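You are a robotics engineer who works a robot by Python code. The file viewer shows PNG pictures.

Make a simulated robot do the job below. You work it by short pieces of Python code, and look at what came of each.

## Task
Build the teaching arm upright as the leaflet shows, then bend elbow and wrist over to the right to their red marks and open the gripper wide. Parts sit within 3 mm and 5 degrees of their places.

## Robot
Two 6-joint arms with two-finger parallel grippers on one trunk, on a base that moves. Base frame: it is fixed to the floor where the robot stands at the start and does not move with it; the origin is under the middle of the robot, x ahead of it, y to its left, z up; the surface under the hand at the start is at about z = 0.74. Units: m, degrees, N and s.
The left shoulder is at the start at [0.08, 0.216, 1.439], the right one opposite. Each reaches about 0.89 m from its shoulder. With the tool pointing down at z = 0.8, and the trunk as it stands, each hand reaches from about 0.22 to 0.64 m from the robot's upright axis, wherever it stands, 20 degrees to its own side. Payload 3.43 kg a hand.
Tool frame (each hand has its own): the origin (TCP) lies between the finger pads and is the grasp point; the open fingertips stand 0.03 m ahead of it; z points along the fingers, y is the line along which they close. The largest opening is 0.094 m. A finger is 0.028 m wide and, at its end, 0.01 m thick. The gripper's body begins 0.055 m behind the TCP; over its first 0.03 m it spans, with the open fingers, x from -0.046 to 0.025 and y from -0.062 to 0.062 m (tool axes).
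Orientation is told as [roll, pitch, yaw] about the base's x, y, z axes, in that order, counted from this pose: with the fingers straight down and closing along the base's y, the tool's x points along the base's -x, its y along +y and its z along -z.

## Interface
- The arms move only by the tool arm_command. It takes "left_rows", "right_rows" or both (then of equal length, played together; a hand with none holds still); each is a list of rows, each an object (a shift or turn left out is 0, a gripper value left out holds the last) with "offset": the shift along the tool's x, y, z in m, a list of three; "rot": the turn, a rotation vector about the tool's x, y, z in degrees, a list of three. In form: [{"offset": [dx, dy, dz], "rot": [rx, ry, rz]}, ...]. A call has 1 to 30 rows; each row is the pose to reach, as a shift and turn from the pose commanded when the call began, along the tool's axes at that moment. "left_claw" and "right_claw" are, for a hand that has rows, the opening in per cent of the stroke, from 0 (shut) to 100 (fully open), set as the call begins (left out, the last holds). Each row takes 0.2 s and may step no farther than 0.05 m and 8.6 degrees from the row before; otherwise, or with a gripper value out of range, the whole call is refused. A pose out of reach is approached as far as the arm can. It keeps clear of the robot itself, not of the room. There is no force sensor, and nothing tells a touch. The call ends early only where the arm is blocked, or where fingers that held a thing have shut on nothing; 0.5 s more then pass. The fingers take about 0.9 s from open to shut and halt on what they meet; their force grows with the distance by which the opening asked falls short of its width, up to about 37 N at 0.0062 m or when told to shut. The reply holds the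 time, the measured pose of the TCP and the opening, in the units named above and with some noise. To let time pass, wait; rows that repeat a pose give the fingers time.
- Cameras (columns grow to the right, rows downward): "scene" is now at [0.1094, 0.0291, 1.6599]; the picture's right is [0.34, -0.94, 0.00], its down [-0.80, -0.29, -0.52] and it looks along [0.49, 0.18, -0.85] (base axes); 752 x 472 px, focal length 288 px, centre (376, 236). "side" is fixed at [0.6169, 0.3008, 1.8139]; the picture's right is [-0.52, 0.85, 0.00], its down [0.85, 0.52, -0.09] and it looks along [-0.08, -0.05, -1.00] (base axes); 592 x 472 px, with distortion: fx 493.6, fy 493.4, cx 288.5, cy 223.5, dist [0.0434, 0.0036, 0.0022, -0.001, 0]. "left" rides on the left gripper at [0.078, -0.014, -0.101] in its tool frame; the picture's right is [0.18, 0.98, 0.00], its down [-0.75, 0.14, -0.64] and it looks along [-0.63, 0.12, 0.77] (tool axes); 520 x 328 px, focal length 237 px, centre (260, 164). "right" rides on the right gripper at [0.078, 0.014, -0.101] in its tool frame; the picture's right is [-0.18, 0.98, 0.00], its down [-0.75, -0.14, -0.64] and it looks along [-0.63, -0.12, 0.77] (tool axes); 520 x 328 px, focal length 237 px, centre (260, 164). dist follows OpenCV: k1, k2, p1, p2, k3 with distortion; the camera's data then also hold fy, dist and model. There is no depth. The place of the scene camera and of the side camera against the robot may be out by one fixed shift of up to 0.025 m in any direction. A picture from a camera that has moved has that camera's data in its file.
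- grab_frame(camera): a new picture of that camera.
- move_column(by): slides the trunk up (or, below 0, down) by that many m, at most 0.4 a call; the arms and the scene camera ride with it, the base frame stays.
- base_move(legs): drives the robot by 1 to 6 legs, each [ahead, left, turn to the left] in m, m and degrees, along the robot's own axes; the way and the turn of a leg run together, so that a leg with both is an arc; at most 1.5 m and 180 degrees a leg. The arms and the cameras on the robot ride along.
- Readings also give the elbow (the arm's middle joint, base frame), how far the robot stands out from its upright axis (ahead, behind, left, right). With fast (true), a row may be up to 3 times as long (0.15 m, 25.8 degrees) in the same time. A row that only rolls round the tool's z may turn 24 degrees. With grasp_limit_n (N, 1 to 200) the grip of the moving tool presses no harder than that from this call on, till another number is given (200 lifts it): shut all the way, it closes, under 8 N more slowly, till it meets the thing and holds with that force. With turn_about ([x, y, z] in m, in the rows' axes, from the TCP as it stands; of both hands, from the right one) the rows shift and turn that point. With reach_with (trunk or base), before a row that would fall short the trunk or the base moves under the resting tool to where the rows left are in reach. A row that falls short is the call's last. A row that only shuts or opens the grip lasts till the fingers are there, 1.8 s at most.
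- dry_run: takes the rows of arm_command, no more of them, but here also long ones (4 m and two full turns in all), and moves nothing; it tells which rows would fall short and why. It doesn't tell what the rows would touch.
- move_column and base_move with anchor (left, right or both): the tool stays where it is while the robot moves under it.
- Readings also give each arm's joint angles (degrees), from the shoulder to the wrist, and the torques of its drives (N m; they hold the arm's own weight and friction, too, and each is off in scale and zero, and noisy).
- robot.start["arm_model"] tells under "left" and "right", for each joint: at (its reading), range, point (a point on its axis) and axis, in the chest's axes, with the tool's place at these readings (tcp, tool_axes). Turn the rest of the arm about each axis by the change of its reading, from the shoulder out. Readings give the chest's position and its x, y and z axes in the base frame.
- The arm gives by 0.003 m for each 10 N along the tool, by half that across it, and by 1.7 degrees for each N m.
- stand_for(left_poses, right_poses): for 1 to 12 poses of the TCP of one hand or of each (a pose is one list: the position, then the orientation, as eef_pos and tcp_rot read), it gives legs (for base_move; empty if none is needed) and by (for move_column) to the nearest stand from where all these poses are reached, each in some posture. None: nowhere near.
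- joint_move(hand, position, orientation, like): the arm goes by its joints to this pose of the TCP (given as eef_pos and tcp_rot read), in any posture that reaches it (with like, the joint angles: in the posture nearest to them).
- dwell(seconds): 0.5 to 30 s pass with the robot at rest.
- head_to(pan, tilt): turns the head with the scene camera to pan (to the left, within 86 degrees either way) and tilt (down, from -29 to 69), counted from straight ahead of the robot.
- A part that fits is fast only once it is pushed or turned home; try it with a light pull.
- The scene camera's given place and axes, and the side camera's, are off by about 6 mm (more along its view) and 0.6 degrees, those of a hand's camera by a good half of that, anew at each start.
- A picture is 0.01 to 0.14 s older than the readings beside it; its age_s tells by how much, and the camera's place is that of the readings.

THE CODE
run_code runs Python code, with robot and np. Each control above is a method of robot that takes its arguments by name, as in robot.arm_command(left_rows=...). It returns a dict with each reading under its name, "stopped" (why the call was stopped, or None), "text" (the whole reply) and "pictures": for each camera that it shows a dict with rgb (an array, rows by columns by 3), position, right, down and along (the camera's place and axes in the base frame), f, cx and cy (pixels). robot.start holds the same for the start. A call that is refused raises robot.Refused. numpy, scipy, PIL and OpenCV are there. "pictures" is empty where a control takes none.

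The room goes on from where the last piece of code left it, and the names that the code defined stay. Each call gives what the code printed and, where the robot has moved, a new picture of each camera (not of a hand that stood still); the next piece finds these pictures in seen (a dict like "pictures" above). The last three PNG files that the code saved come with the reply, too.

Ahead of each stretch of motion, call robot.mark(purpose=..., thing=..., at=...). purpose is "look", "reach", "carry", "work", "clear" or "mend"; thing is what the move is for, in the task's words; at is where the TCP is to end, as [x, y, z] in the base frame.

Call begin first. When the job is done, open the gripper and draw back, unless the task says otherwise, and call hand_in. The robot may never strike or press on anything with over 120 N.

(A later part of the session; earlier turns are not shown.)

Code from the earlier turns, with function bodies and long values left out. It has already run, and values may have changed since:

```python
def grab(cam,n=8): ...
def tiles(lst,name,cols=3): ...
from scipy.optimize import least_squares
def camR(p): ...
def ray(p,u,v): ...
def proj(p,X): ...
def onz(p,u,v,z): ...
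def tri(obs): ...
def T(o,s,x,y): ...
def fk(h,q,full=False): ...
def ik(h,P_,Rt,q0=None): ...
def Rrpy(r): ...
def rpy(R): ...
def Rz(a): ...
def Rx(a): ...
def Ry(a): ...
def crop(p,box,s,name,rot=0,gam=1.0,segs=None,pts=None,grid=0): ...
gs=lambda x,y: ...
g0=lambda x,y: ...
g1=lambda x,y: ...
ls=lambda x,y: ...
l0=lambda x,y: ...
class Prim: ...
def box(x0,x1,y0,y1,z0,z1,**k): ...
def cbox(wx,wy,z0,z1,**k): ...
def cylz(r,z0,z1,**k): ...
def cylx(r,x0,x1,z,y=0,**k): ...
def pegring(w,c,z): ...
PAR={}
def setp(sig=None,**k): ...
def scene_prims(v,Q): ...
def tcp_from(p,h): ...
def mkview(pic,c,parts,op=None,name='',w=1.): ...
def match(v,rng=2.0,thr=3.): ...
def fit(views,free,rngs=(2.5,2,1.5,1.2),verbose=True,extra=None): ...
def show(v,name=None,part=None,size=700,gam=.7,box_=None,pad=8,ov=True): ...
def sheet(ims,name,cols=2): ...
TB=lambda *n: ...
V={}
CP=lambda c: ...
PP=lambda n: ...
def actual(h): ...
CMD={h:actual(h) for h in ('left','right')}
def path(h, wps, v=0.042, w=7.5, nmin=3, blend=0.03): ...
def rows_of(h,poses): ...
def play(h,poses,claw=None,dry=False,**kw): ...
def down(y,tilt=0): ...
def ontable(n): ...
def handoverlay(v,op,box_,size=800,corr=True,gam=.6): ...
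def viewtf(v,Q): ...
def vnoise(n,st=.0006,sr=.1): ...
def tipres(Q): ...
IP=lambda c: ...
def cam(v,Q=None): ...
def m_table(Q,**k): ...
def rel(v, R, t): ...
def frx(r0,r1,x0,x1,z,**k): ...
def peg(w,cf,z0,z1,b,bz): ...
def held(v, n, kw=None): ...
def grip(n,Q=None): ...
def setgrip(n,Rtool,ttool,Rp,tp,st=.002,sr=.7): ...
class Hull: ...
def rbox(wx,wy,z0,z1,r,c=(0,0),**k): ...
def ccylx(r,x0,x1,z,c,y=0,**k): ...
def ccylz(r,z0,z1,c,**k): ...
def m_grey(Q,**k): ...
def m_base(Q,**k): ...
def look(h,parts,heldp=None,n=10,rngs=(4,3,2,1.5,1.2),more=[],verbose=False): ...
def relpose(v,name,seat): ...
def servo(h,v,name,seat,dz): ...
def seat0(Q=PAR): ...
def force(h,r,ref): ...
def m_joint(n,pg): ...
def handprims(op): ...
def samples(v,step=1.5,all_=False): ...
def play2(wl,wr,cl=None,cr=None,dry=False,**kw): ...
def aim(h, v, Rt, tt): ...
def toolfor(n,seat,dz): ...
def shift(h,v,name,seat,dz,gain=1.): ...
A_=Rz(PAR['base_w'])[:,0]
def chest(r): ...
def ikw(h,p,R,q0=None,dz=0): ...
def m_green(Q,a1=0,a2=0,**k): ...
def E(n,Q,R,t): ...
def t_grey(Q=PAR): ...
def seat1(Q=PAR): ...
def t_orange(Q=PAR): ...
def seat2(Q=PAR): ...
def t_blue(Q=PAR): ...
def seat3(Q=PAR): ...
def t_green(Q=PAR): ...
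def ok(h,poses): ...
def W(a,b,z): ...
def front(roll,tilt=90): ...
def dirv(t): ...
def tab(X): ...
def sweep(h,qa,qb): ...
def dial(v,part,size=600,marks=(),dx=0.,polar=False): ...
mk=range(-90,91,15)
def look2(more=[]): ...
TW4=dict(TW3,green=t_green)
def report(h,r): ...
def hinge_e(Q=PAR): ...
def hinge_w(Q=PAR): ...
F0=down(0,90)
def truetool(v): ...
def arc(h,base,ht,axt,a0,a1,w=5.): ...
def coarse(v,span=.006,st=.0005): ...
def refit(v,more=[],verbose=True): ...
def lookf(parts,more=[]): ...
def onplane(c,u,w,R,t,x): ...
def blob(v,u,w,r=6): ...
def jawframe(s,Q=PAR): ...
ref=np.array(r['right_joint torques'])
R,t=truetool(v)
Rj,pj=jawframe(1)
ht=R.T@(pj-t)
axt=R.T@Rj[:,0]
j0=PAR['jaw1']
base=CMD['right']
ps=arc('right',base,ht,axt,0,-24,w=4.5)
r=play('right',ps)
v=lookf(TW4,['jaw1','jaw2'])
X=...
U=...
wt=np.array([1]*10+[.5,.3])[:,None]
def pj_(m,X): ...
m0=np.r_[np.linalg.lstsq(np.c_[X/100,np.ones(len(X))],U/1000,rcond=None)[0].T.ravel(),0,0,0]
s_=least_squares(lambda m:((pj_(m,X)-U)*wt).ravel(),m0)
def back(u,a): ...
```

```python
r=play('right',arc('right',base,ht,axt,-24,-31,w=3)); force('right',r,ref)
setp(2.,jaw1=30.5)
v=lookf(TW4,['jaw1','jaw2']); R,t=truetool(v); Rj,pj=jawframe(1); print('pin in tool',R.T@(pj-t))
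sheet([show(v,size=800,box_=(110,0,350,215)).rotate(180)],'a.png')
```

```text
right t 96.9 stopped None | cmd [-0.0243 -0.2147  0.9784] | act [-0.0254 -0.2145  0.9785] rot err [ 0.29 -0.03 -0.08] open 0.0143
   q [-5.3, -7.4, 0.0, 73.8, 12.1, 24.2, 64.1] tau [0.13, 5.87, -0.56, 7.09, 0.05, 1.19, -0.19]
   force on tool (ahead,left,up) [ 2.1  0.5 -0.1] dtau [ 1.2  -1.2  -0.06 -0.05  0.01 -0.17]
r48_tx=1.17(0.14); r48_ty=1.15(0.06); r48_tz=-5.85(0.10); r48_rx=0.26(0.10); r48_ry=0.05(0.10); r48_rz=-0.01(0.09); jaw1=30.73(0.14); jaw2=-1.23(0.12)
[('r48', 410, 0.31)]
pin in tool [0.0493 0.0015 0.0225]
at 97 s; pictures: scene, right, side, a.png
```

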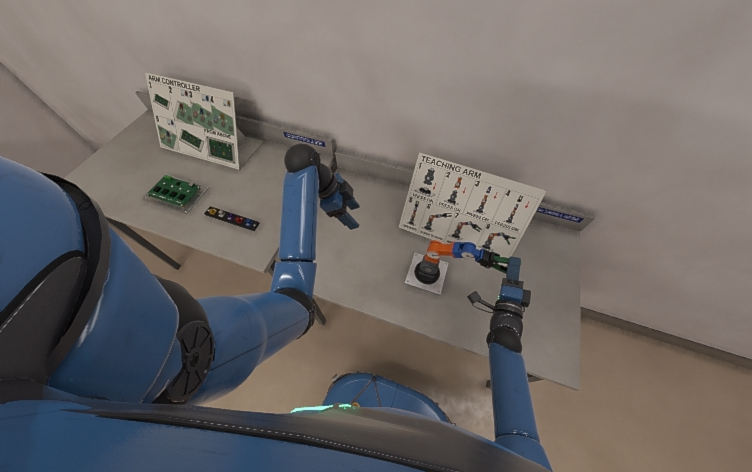

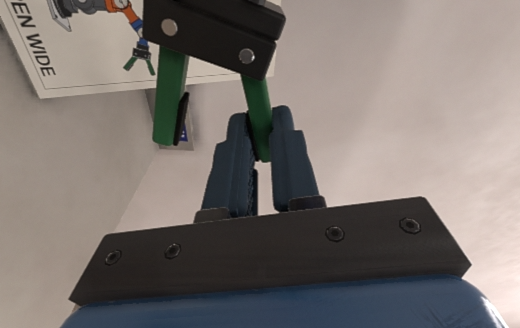

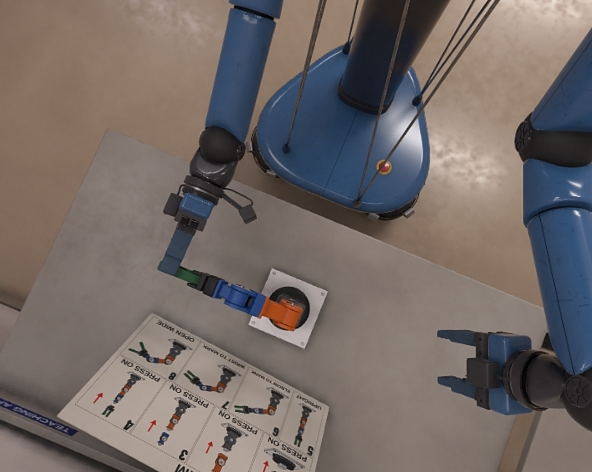

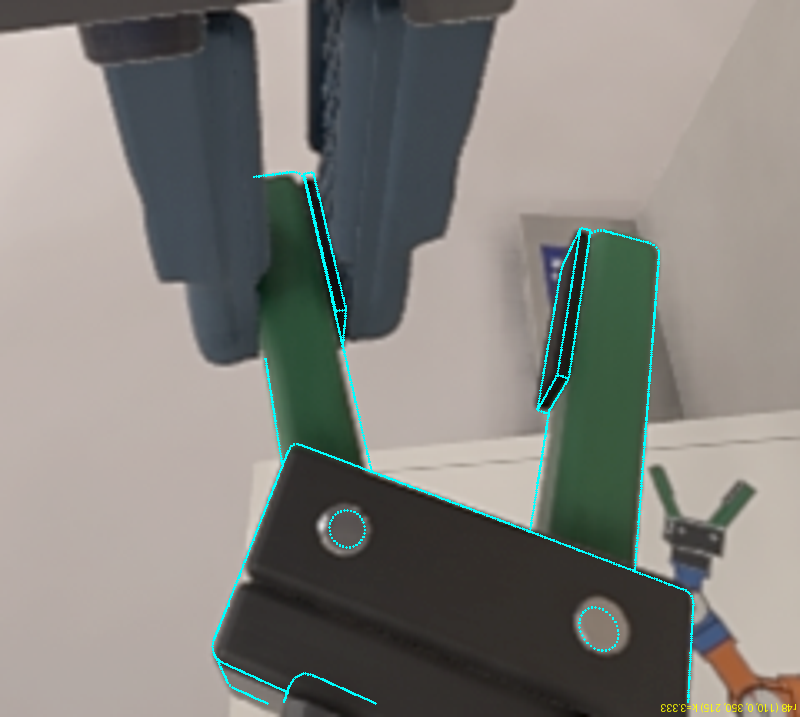

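```python
p0,R_=CMD['right']
robot.mark(purpose='clear',thing='upper jaw of the teaching arm gripper',at=(p0-.03*A_).tolist())
r=play('right',[(p0,R_)],claw=33); assert r['right_opening']>.027
setp(1.,wri=45,jaw1=30,jaw2=-.4); v=lookf(TW4,['jaw1','jaw2','wri'])
Rj,pj=jawframe(-1); gj=pj+Rj@[-.021,.001,.050]
g=aim('right',v,Rj@F0,gj)
ps=path('right',[(p0-.036*A_,R_),(g[0]-.036*A_,g[1]),g],v=.018,w=6,blend=.008); ok('right',ps)
robot.mark(purpose='reach',thing='lower jaw of the teaching arm gripper',at=gj.tolist())
r=play('right',ps)
v=lookf(TW4,['jaw1','jaw2']); R,t=truetool(v); d=R.T@(gj-t); print('grasp pt in tool',d)
sheet([show(v,size=800,box_=(170,0,430,215)).rotate(180)],'a.png')
```

```text
right t 97.7 stopped None | cmd [-0.0243 -0.2147  0.9784] | act [-0.0245 -0.213   0.9769] rot err [ 0.17  0.14 -0.04] open 0.0311
   q [-5.5, -7.4, 0.0, 73.7, 12.8, 24.2, 63.3] tau [-0.46, 6.1, -0.55, 7.96, -0.05, 1.16, 0.08]
r49_tx=0.63(0.10); r49_ty=0.27(0.03); r49_tz=-3.32(0.28); r49_rx=0.01(0.12); r49_ry=0.04(0.10); r49_rz=-0.18(0.08); jaw1=29.65(0.12); jaw2=0.08(0.12); wri=44.15(0.15)
[('r49', 501, 0.2)]
12 every row is in reach
right t 100.4 stopped None | cmd [-0.0229 -0.2075  0.9259] | act [-0.0211 -0.2084  0.9257] rot err [ 0.28 -0.03 -0.14] open 0.0311
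   q [-6.8, -0.4, 0.0, 54.4, 11.2, 37.3, 96.5] tau [0.21, 6.73, -0.16, 7.03, -0.09, 1.23, 0.0]
r50_tx=-0.76(0.10); r50_ty=0.99(0.05); r50_tz=-2.66(0.07); r50_rx=0.01(0.08); r50_ry=-0.03(0.10); r50_rz=-0.12(0.08); jaw1=29.99(0.11); jaw2=0.12(0.10)
[('r50', 484, 0.17)]
grasp pt in tool [ 0.001  -0.0023 -0.0008]
at 100 s; pictures: scene, right, side, a.png
```

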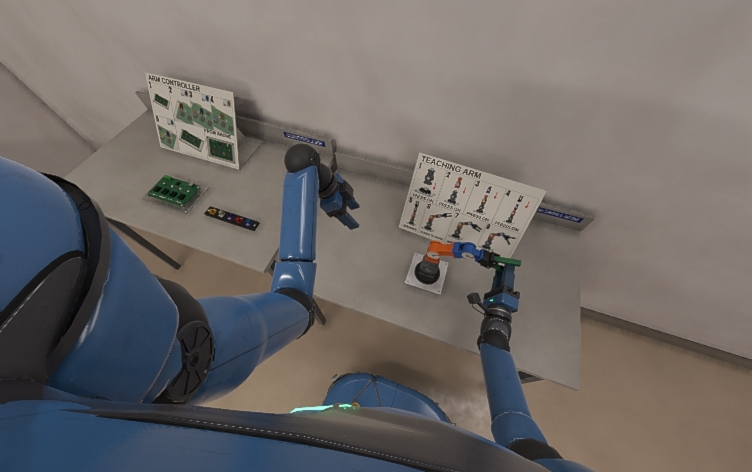

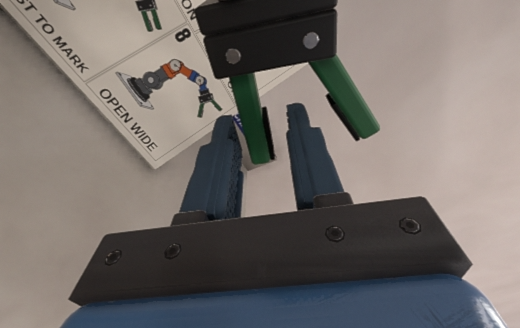

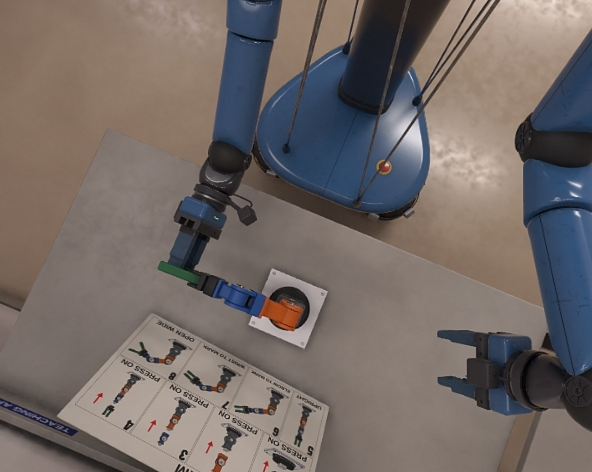

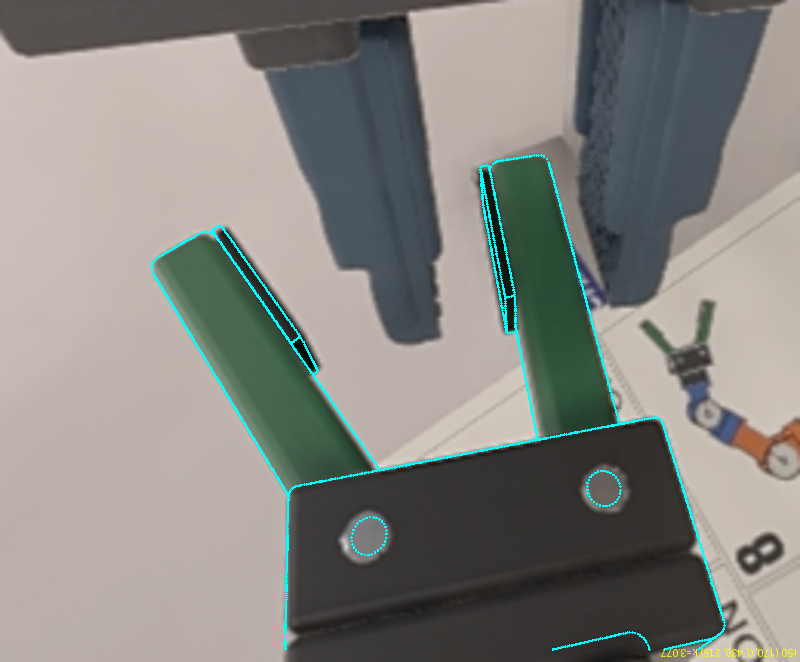

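```python
ref=np.array(r['right_joint torques'])
p,Rc=CMD['right']
r=play('right',[(p+Rc@[0,-.002,0],Rc)],claw=0,grasp_limit_n=15); force('right',r,ref)
v=lookf(TW4,['jaw1','jaw2']); R,t=truetool(v); Rj,pj=jawframe(-1); ht=R.T@(pj-t); axt=R.T@Rj[:,0]; print('pin in tool',ht,axt); j0=PAR['jaw2']
assert .009<r['right_opening']<.0175 and abs(j0)<2
base=CMD['right']; ps=arc('right',base,ht,axt,0,30.6-j0,w=4.5); ok('right',ps)
robot.mark(purpose='work',thing='open the gripper wide',at=ps[-1][0].tolist())
r=play('right',ps); force('right',r,ref)
setp(2.,jaw2=30)
v=lookf(TW4,['jaw1','jaw2','wri'])
sheet([show(v,size=900,box_=(170,0,510,215)).rotate(180)],'a.png')
```

```text
right t 101.7 stopped None | cmd [-0.0228 -0.207   0.924 ] | act [-0.0214 -0.2076  0.9242] rot err [ 0.35 -0.07 -0.13] open 0.0144
   q [-7.0, 0.0, 0.0, 53.5, 11.4, 37.8, 96.4] tau [-0.09, 7.56, -0.42, 6.68, -0.24, 1.19, -0.01]
   force on tool (ahead,left,up) [-1.  -1.1  0.2] dtau [-0.3   0.83 -0.35 -0.15 -0.04 -0.01]
r51_tx=0.15(0.10); r51_ty=1.27(0.04); r51_tz=-3.10(0.07); r51_rx=-0.01(0.07); r51_ry=-0.03(0.10); r51_rz=-0.13(0.08); jaw1=30.09(0.11); jaw2=0.00(0.13)
[('r51', 440, 0.16)]
pin in tool [ 0.0507 -0.0015  0.0196] [ 0.001  -0.0069  1.    ]
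9 every row is in reach
right t 103.8 stopped None | cmd [-0.0227 -0.194   0.9006] | act [-0.0213 -0.1914  0.8991] rot err [0.01 0.05 0.02] open 0.0141
   q [-9.9, 5.0, 0.0, 41.0, 14.2, 45.4, 125.7] tau [1.15, 7.24, -0.76, 5.24, -0.13, 1.21, 0.09]
   force on tool (ahead,left,up) [0.2 0.1 0.6] dtau [ 0.94  0.51 -1.79 -0.04 -0.02  0.09]
r52_tx=0.22(0.08); r52_ty=-1.21(0.06); r52_tz=-2.41(0.17); r52_rx=0.23(0.02); r52_ry=0.14(0.05); r52_rz=0.07(0.07); jaw1=29.91(0.16); jaw2=29.53(0.21); wri=45.31(0.13)
[('r52', 541, 0.15)]
at 104 s; pictures: scene, right, side, a.png
```

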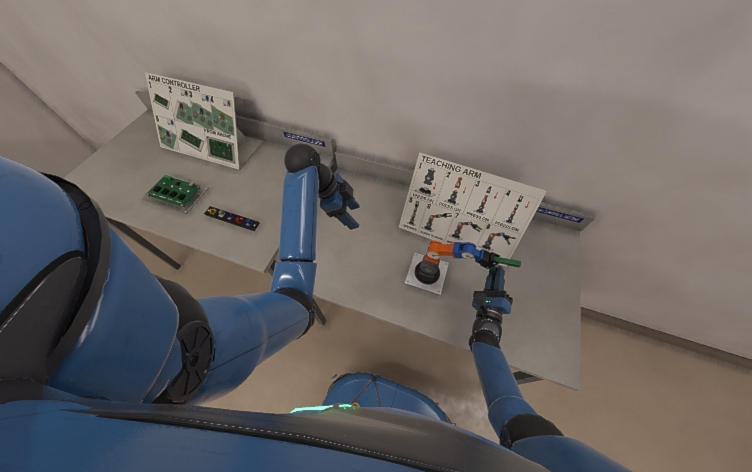

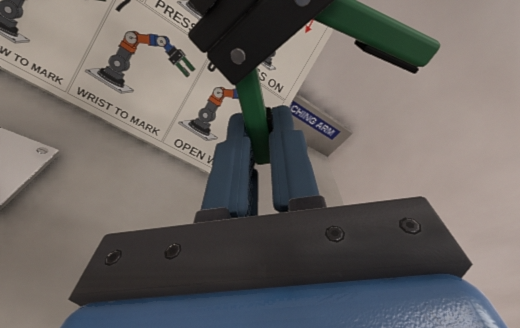

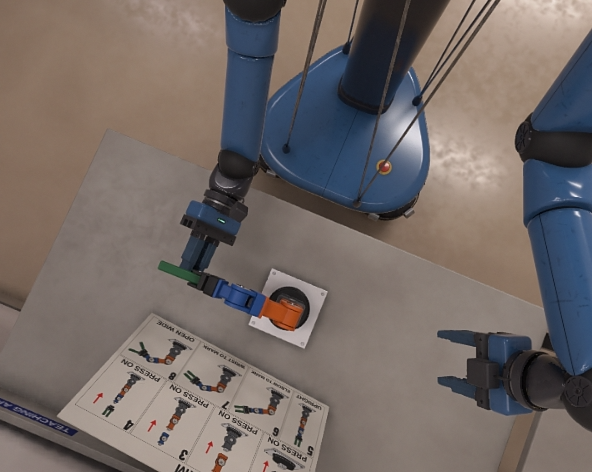

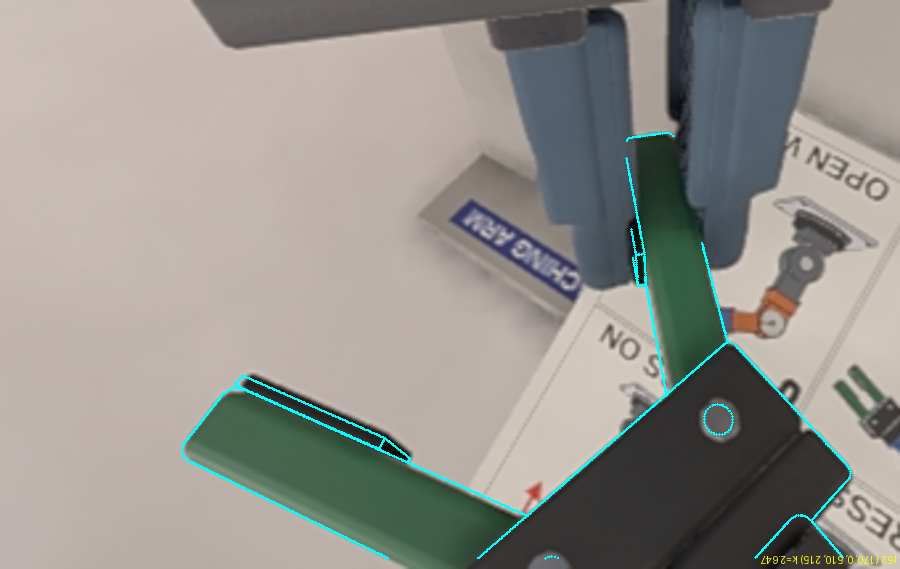

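```python
p0,R_=CMD['right']; pe=W(-.14,-.085,.91)
robot.mark(purpose='clear',thing='teaching arm',at=pe.tolist())
r=play('right',[(p0,R_)],claw=40,grasp_limit_n=200); assert r['right_opening']>.03
ps=path('right',[(p0-.05*A_,R_),(pe,front(25))],v=.035,w=8,blend=.012); ok('right',ps)
r=play('right',ps[:3]); r=play('right',ps[3:],claw=100)
setp(1.5,elb=60.5,wri=45,jaw1=30,jaw2=30)
v=lookf(TW4,['elb','wri','jaw1','jaw2'])
V['s10']=mkview(grab('side',5),'side',dict(TW4),name='s10'); fit([v,V['s10']],CP(v['name'])+['elb','wri','jaw1','jaw2'],rngs=(2,1.5,1.2))
sheet([dial(v,'orange',marks=mk),dial(v,'blue',marks=mk),show(V['s10'],size=600)],'a.png',3)
sheet([show(v,size=1300,box_=(0,0,520,230)).rotate(180),show(v,size=1300,box_=(0,0,520,230),ov=False).rotate(180)],'b.png',1)
```

```text
right t 104.6 stopped None | cmd [-0.0227 -0.194   0.9006] | act [-0.0228 -0.1927  0.899 ] rot err [-0.07 -0.04 -0.07] open 0.037
   q [-9.9, 5.0, 0.0, 40.9, 14.1, 45.4, 125.7] tau [0.21, 8.11, 0.1, 6.28, -0.06, 1.13, 0.03]
18 every row is in reach
right t 105.7 stopped None | cmd [-0.075  -0.1902  0.901 ] | act [-0.0738 -0.1877  0.8992] rot err [-0.16 -0.16 -0.14] open 0.037
   q [-13.8, -3.9, 0.0, 51.5, 19.9, 44.9, 117.4] tau [-0.07, 6.18, -0.07, 6.0, -0.27, 1.27, 0.09]
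right t 108.9 stopped None | cmd [-0.14  -0.085  0.91 ] | act [-0.1379 -0.0842  0.9105] rot err [-0.05  0.05 -0.01] open 0.0941
   q [-45.8, -7.3, 0.0, 58.4, 58.2, 56.8, -16.6] tau [0.07, 4.24, -0.4, 6.34, -0.68, 0.83, 0.07]
r53_tx=-1.83(0.19); r53_ty=0.31(0.23); r53_tz=-2.79(0.27); r53_rx=0.01(0.11); r53_ry=0.13(0.10); r53_rz=0.12(0.09); elb=60.44(0.13); wri=46.19(0.15); jaw1=29.53(0.27); jaw2=28.93(0.29)
[('r53', 714, 0.21)]
r53_tx=-1.84(0.19); r53_ty=0.34(0.23); r53_tz=-2.74(0.26); r53_rx=-0.02(0.10); r53_ry=0.13(0.10); r53_rz=0.11(0.09); elb=60.42(0.11); wri=46.13(0.15); jaw1=29.50(0.27); jaw2=29.00(0.29)
[('r53', 714, 0.21), ('s10', 832, 0.2)]
orange red mark at 58.9
blue red mark at 44.58
at 109 s; pictures: scene, right, side, a.png, b.png
```

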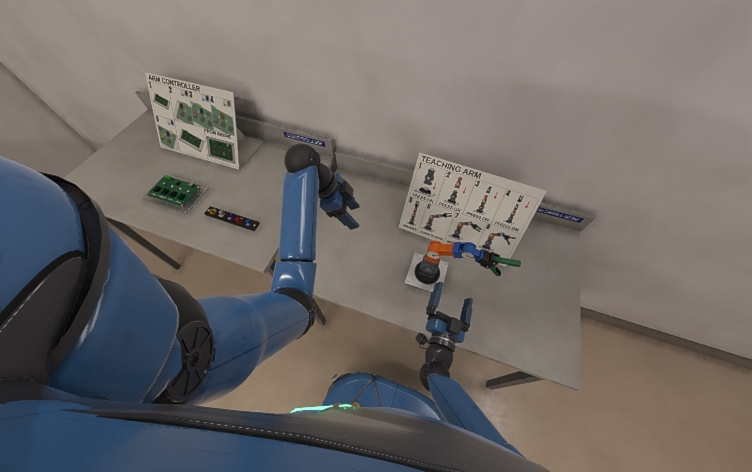

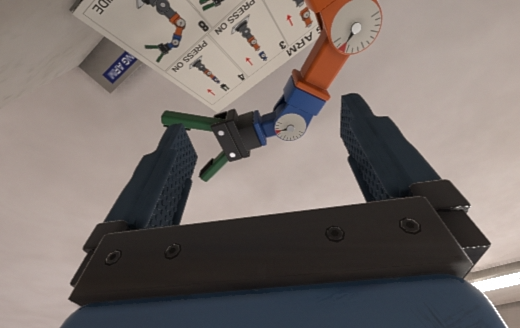

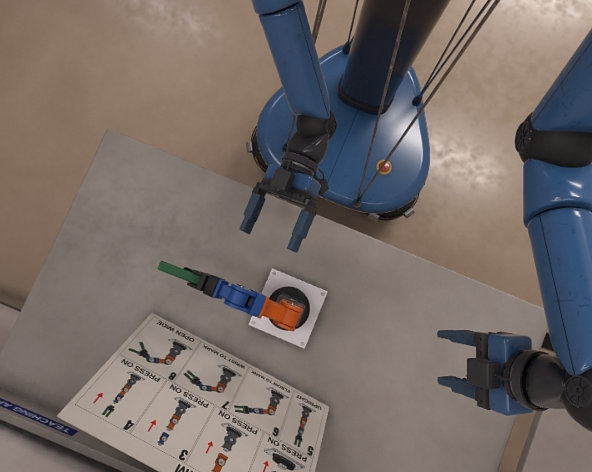

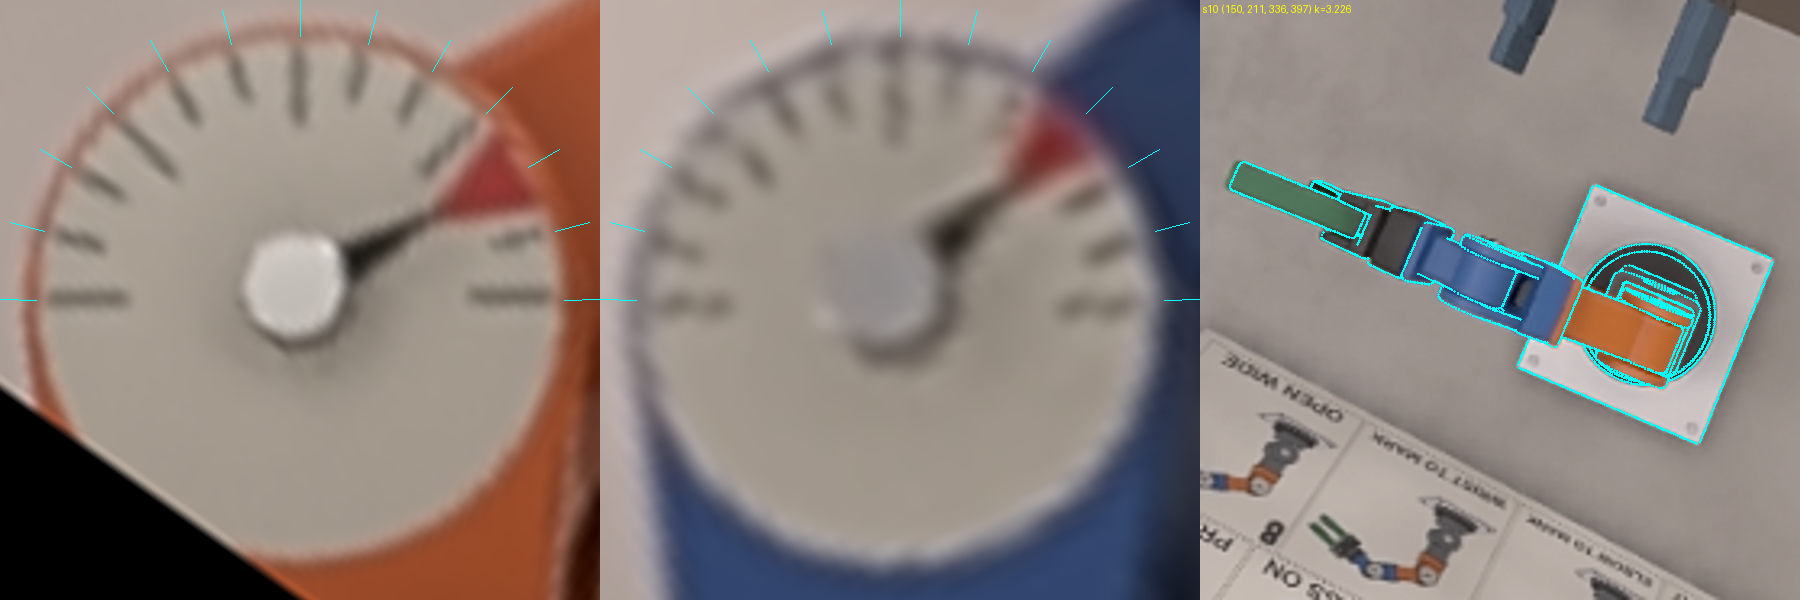

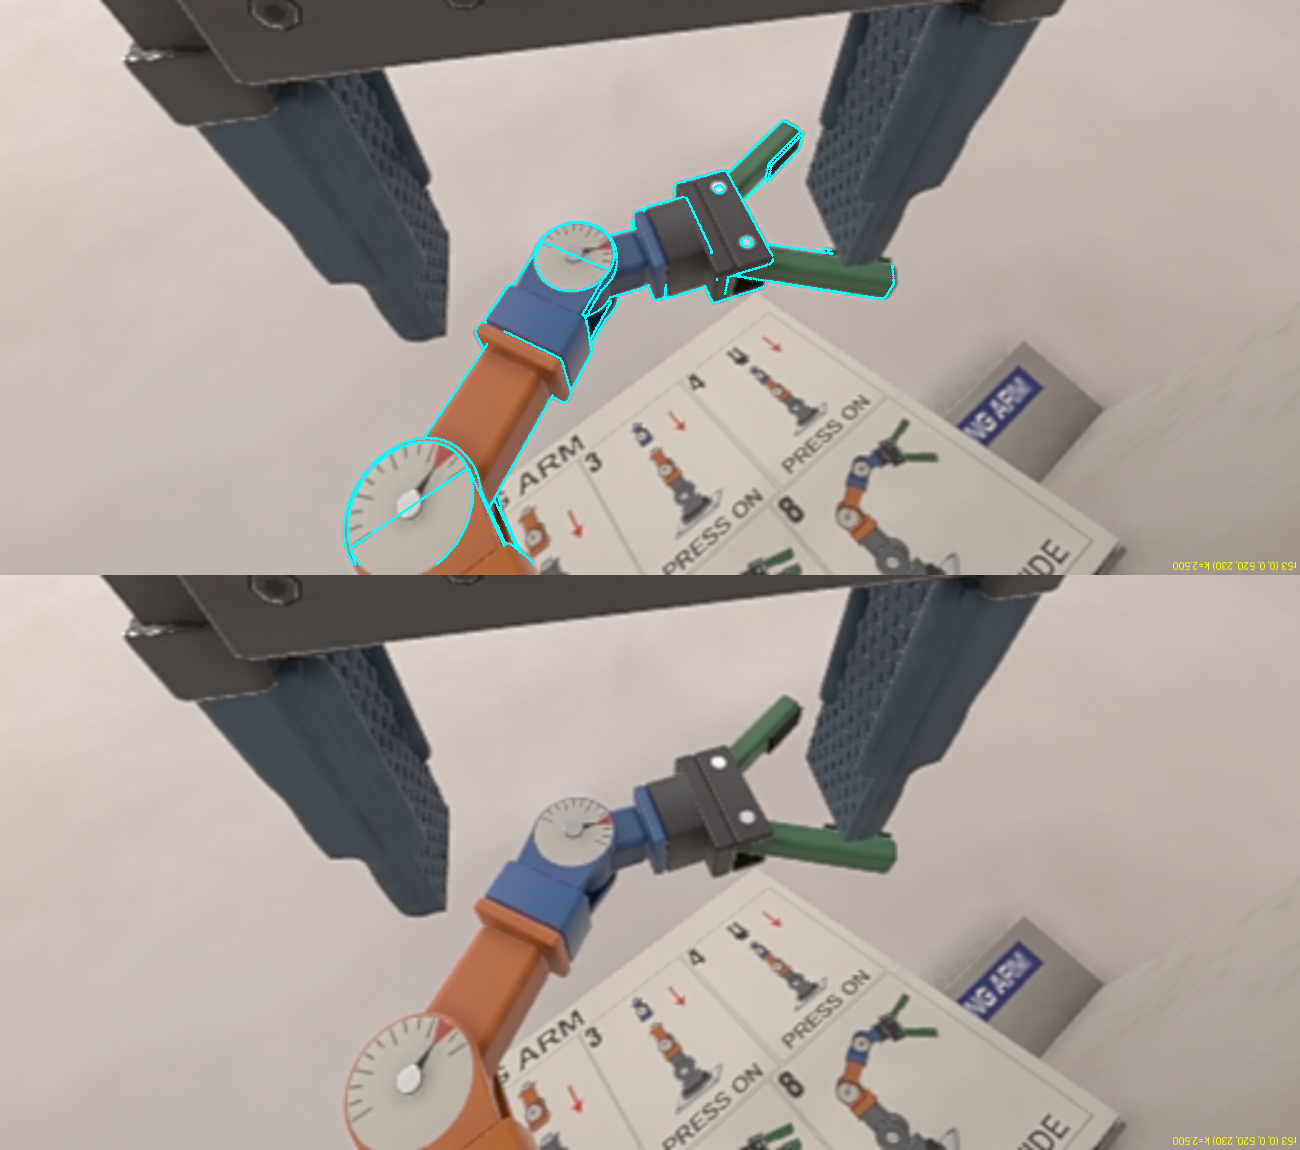

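Request:
hand_in()

```text
Handed in.
```

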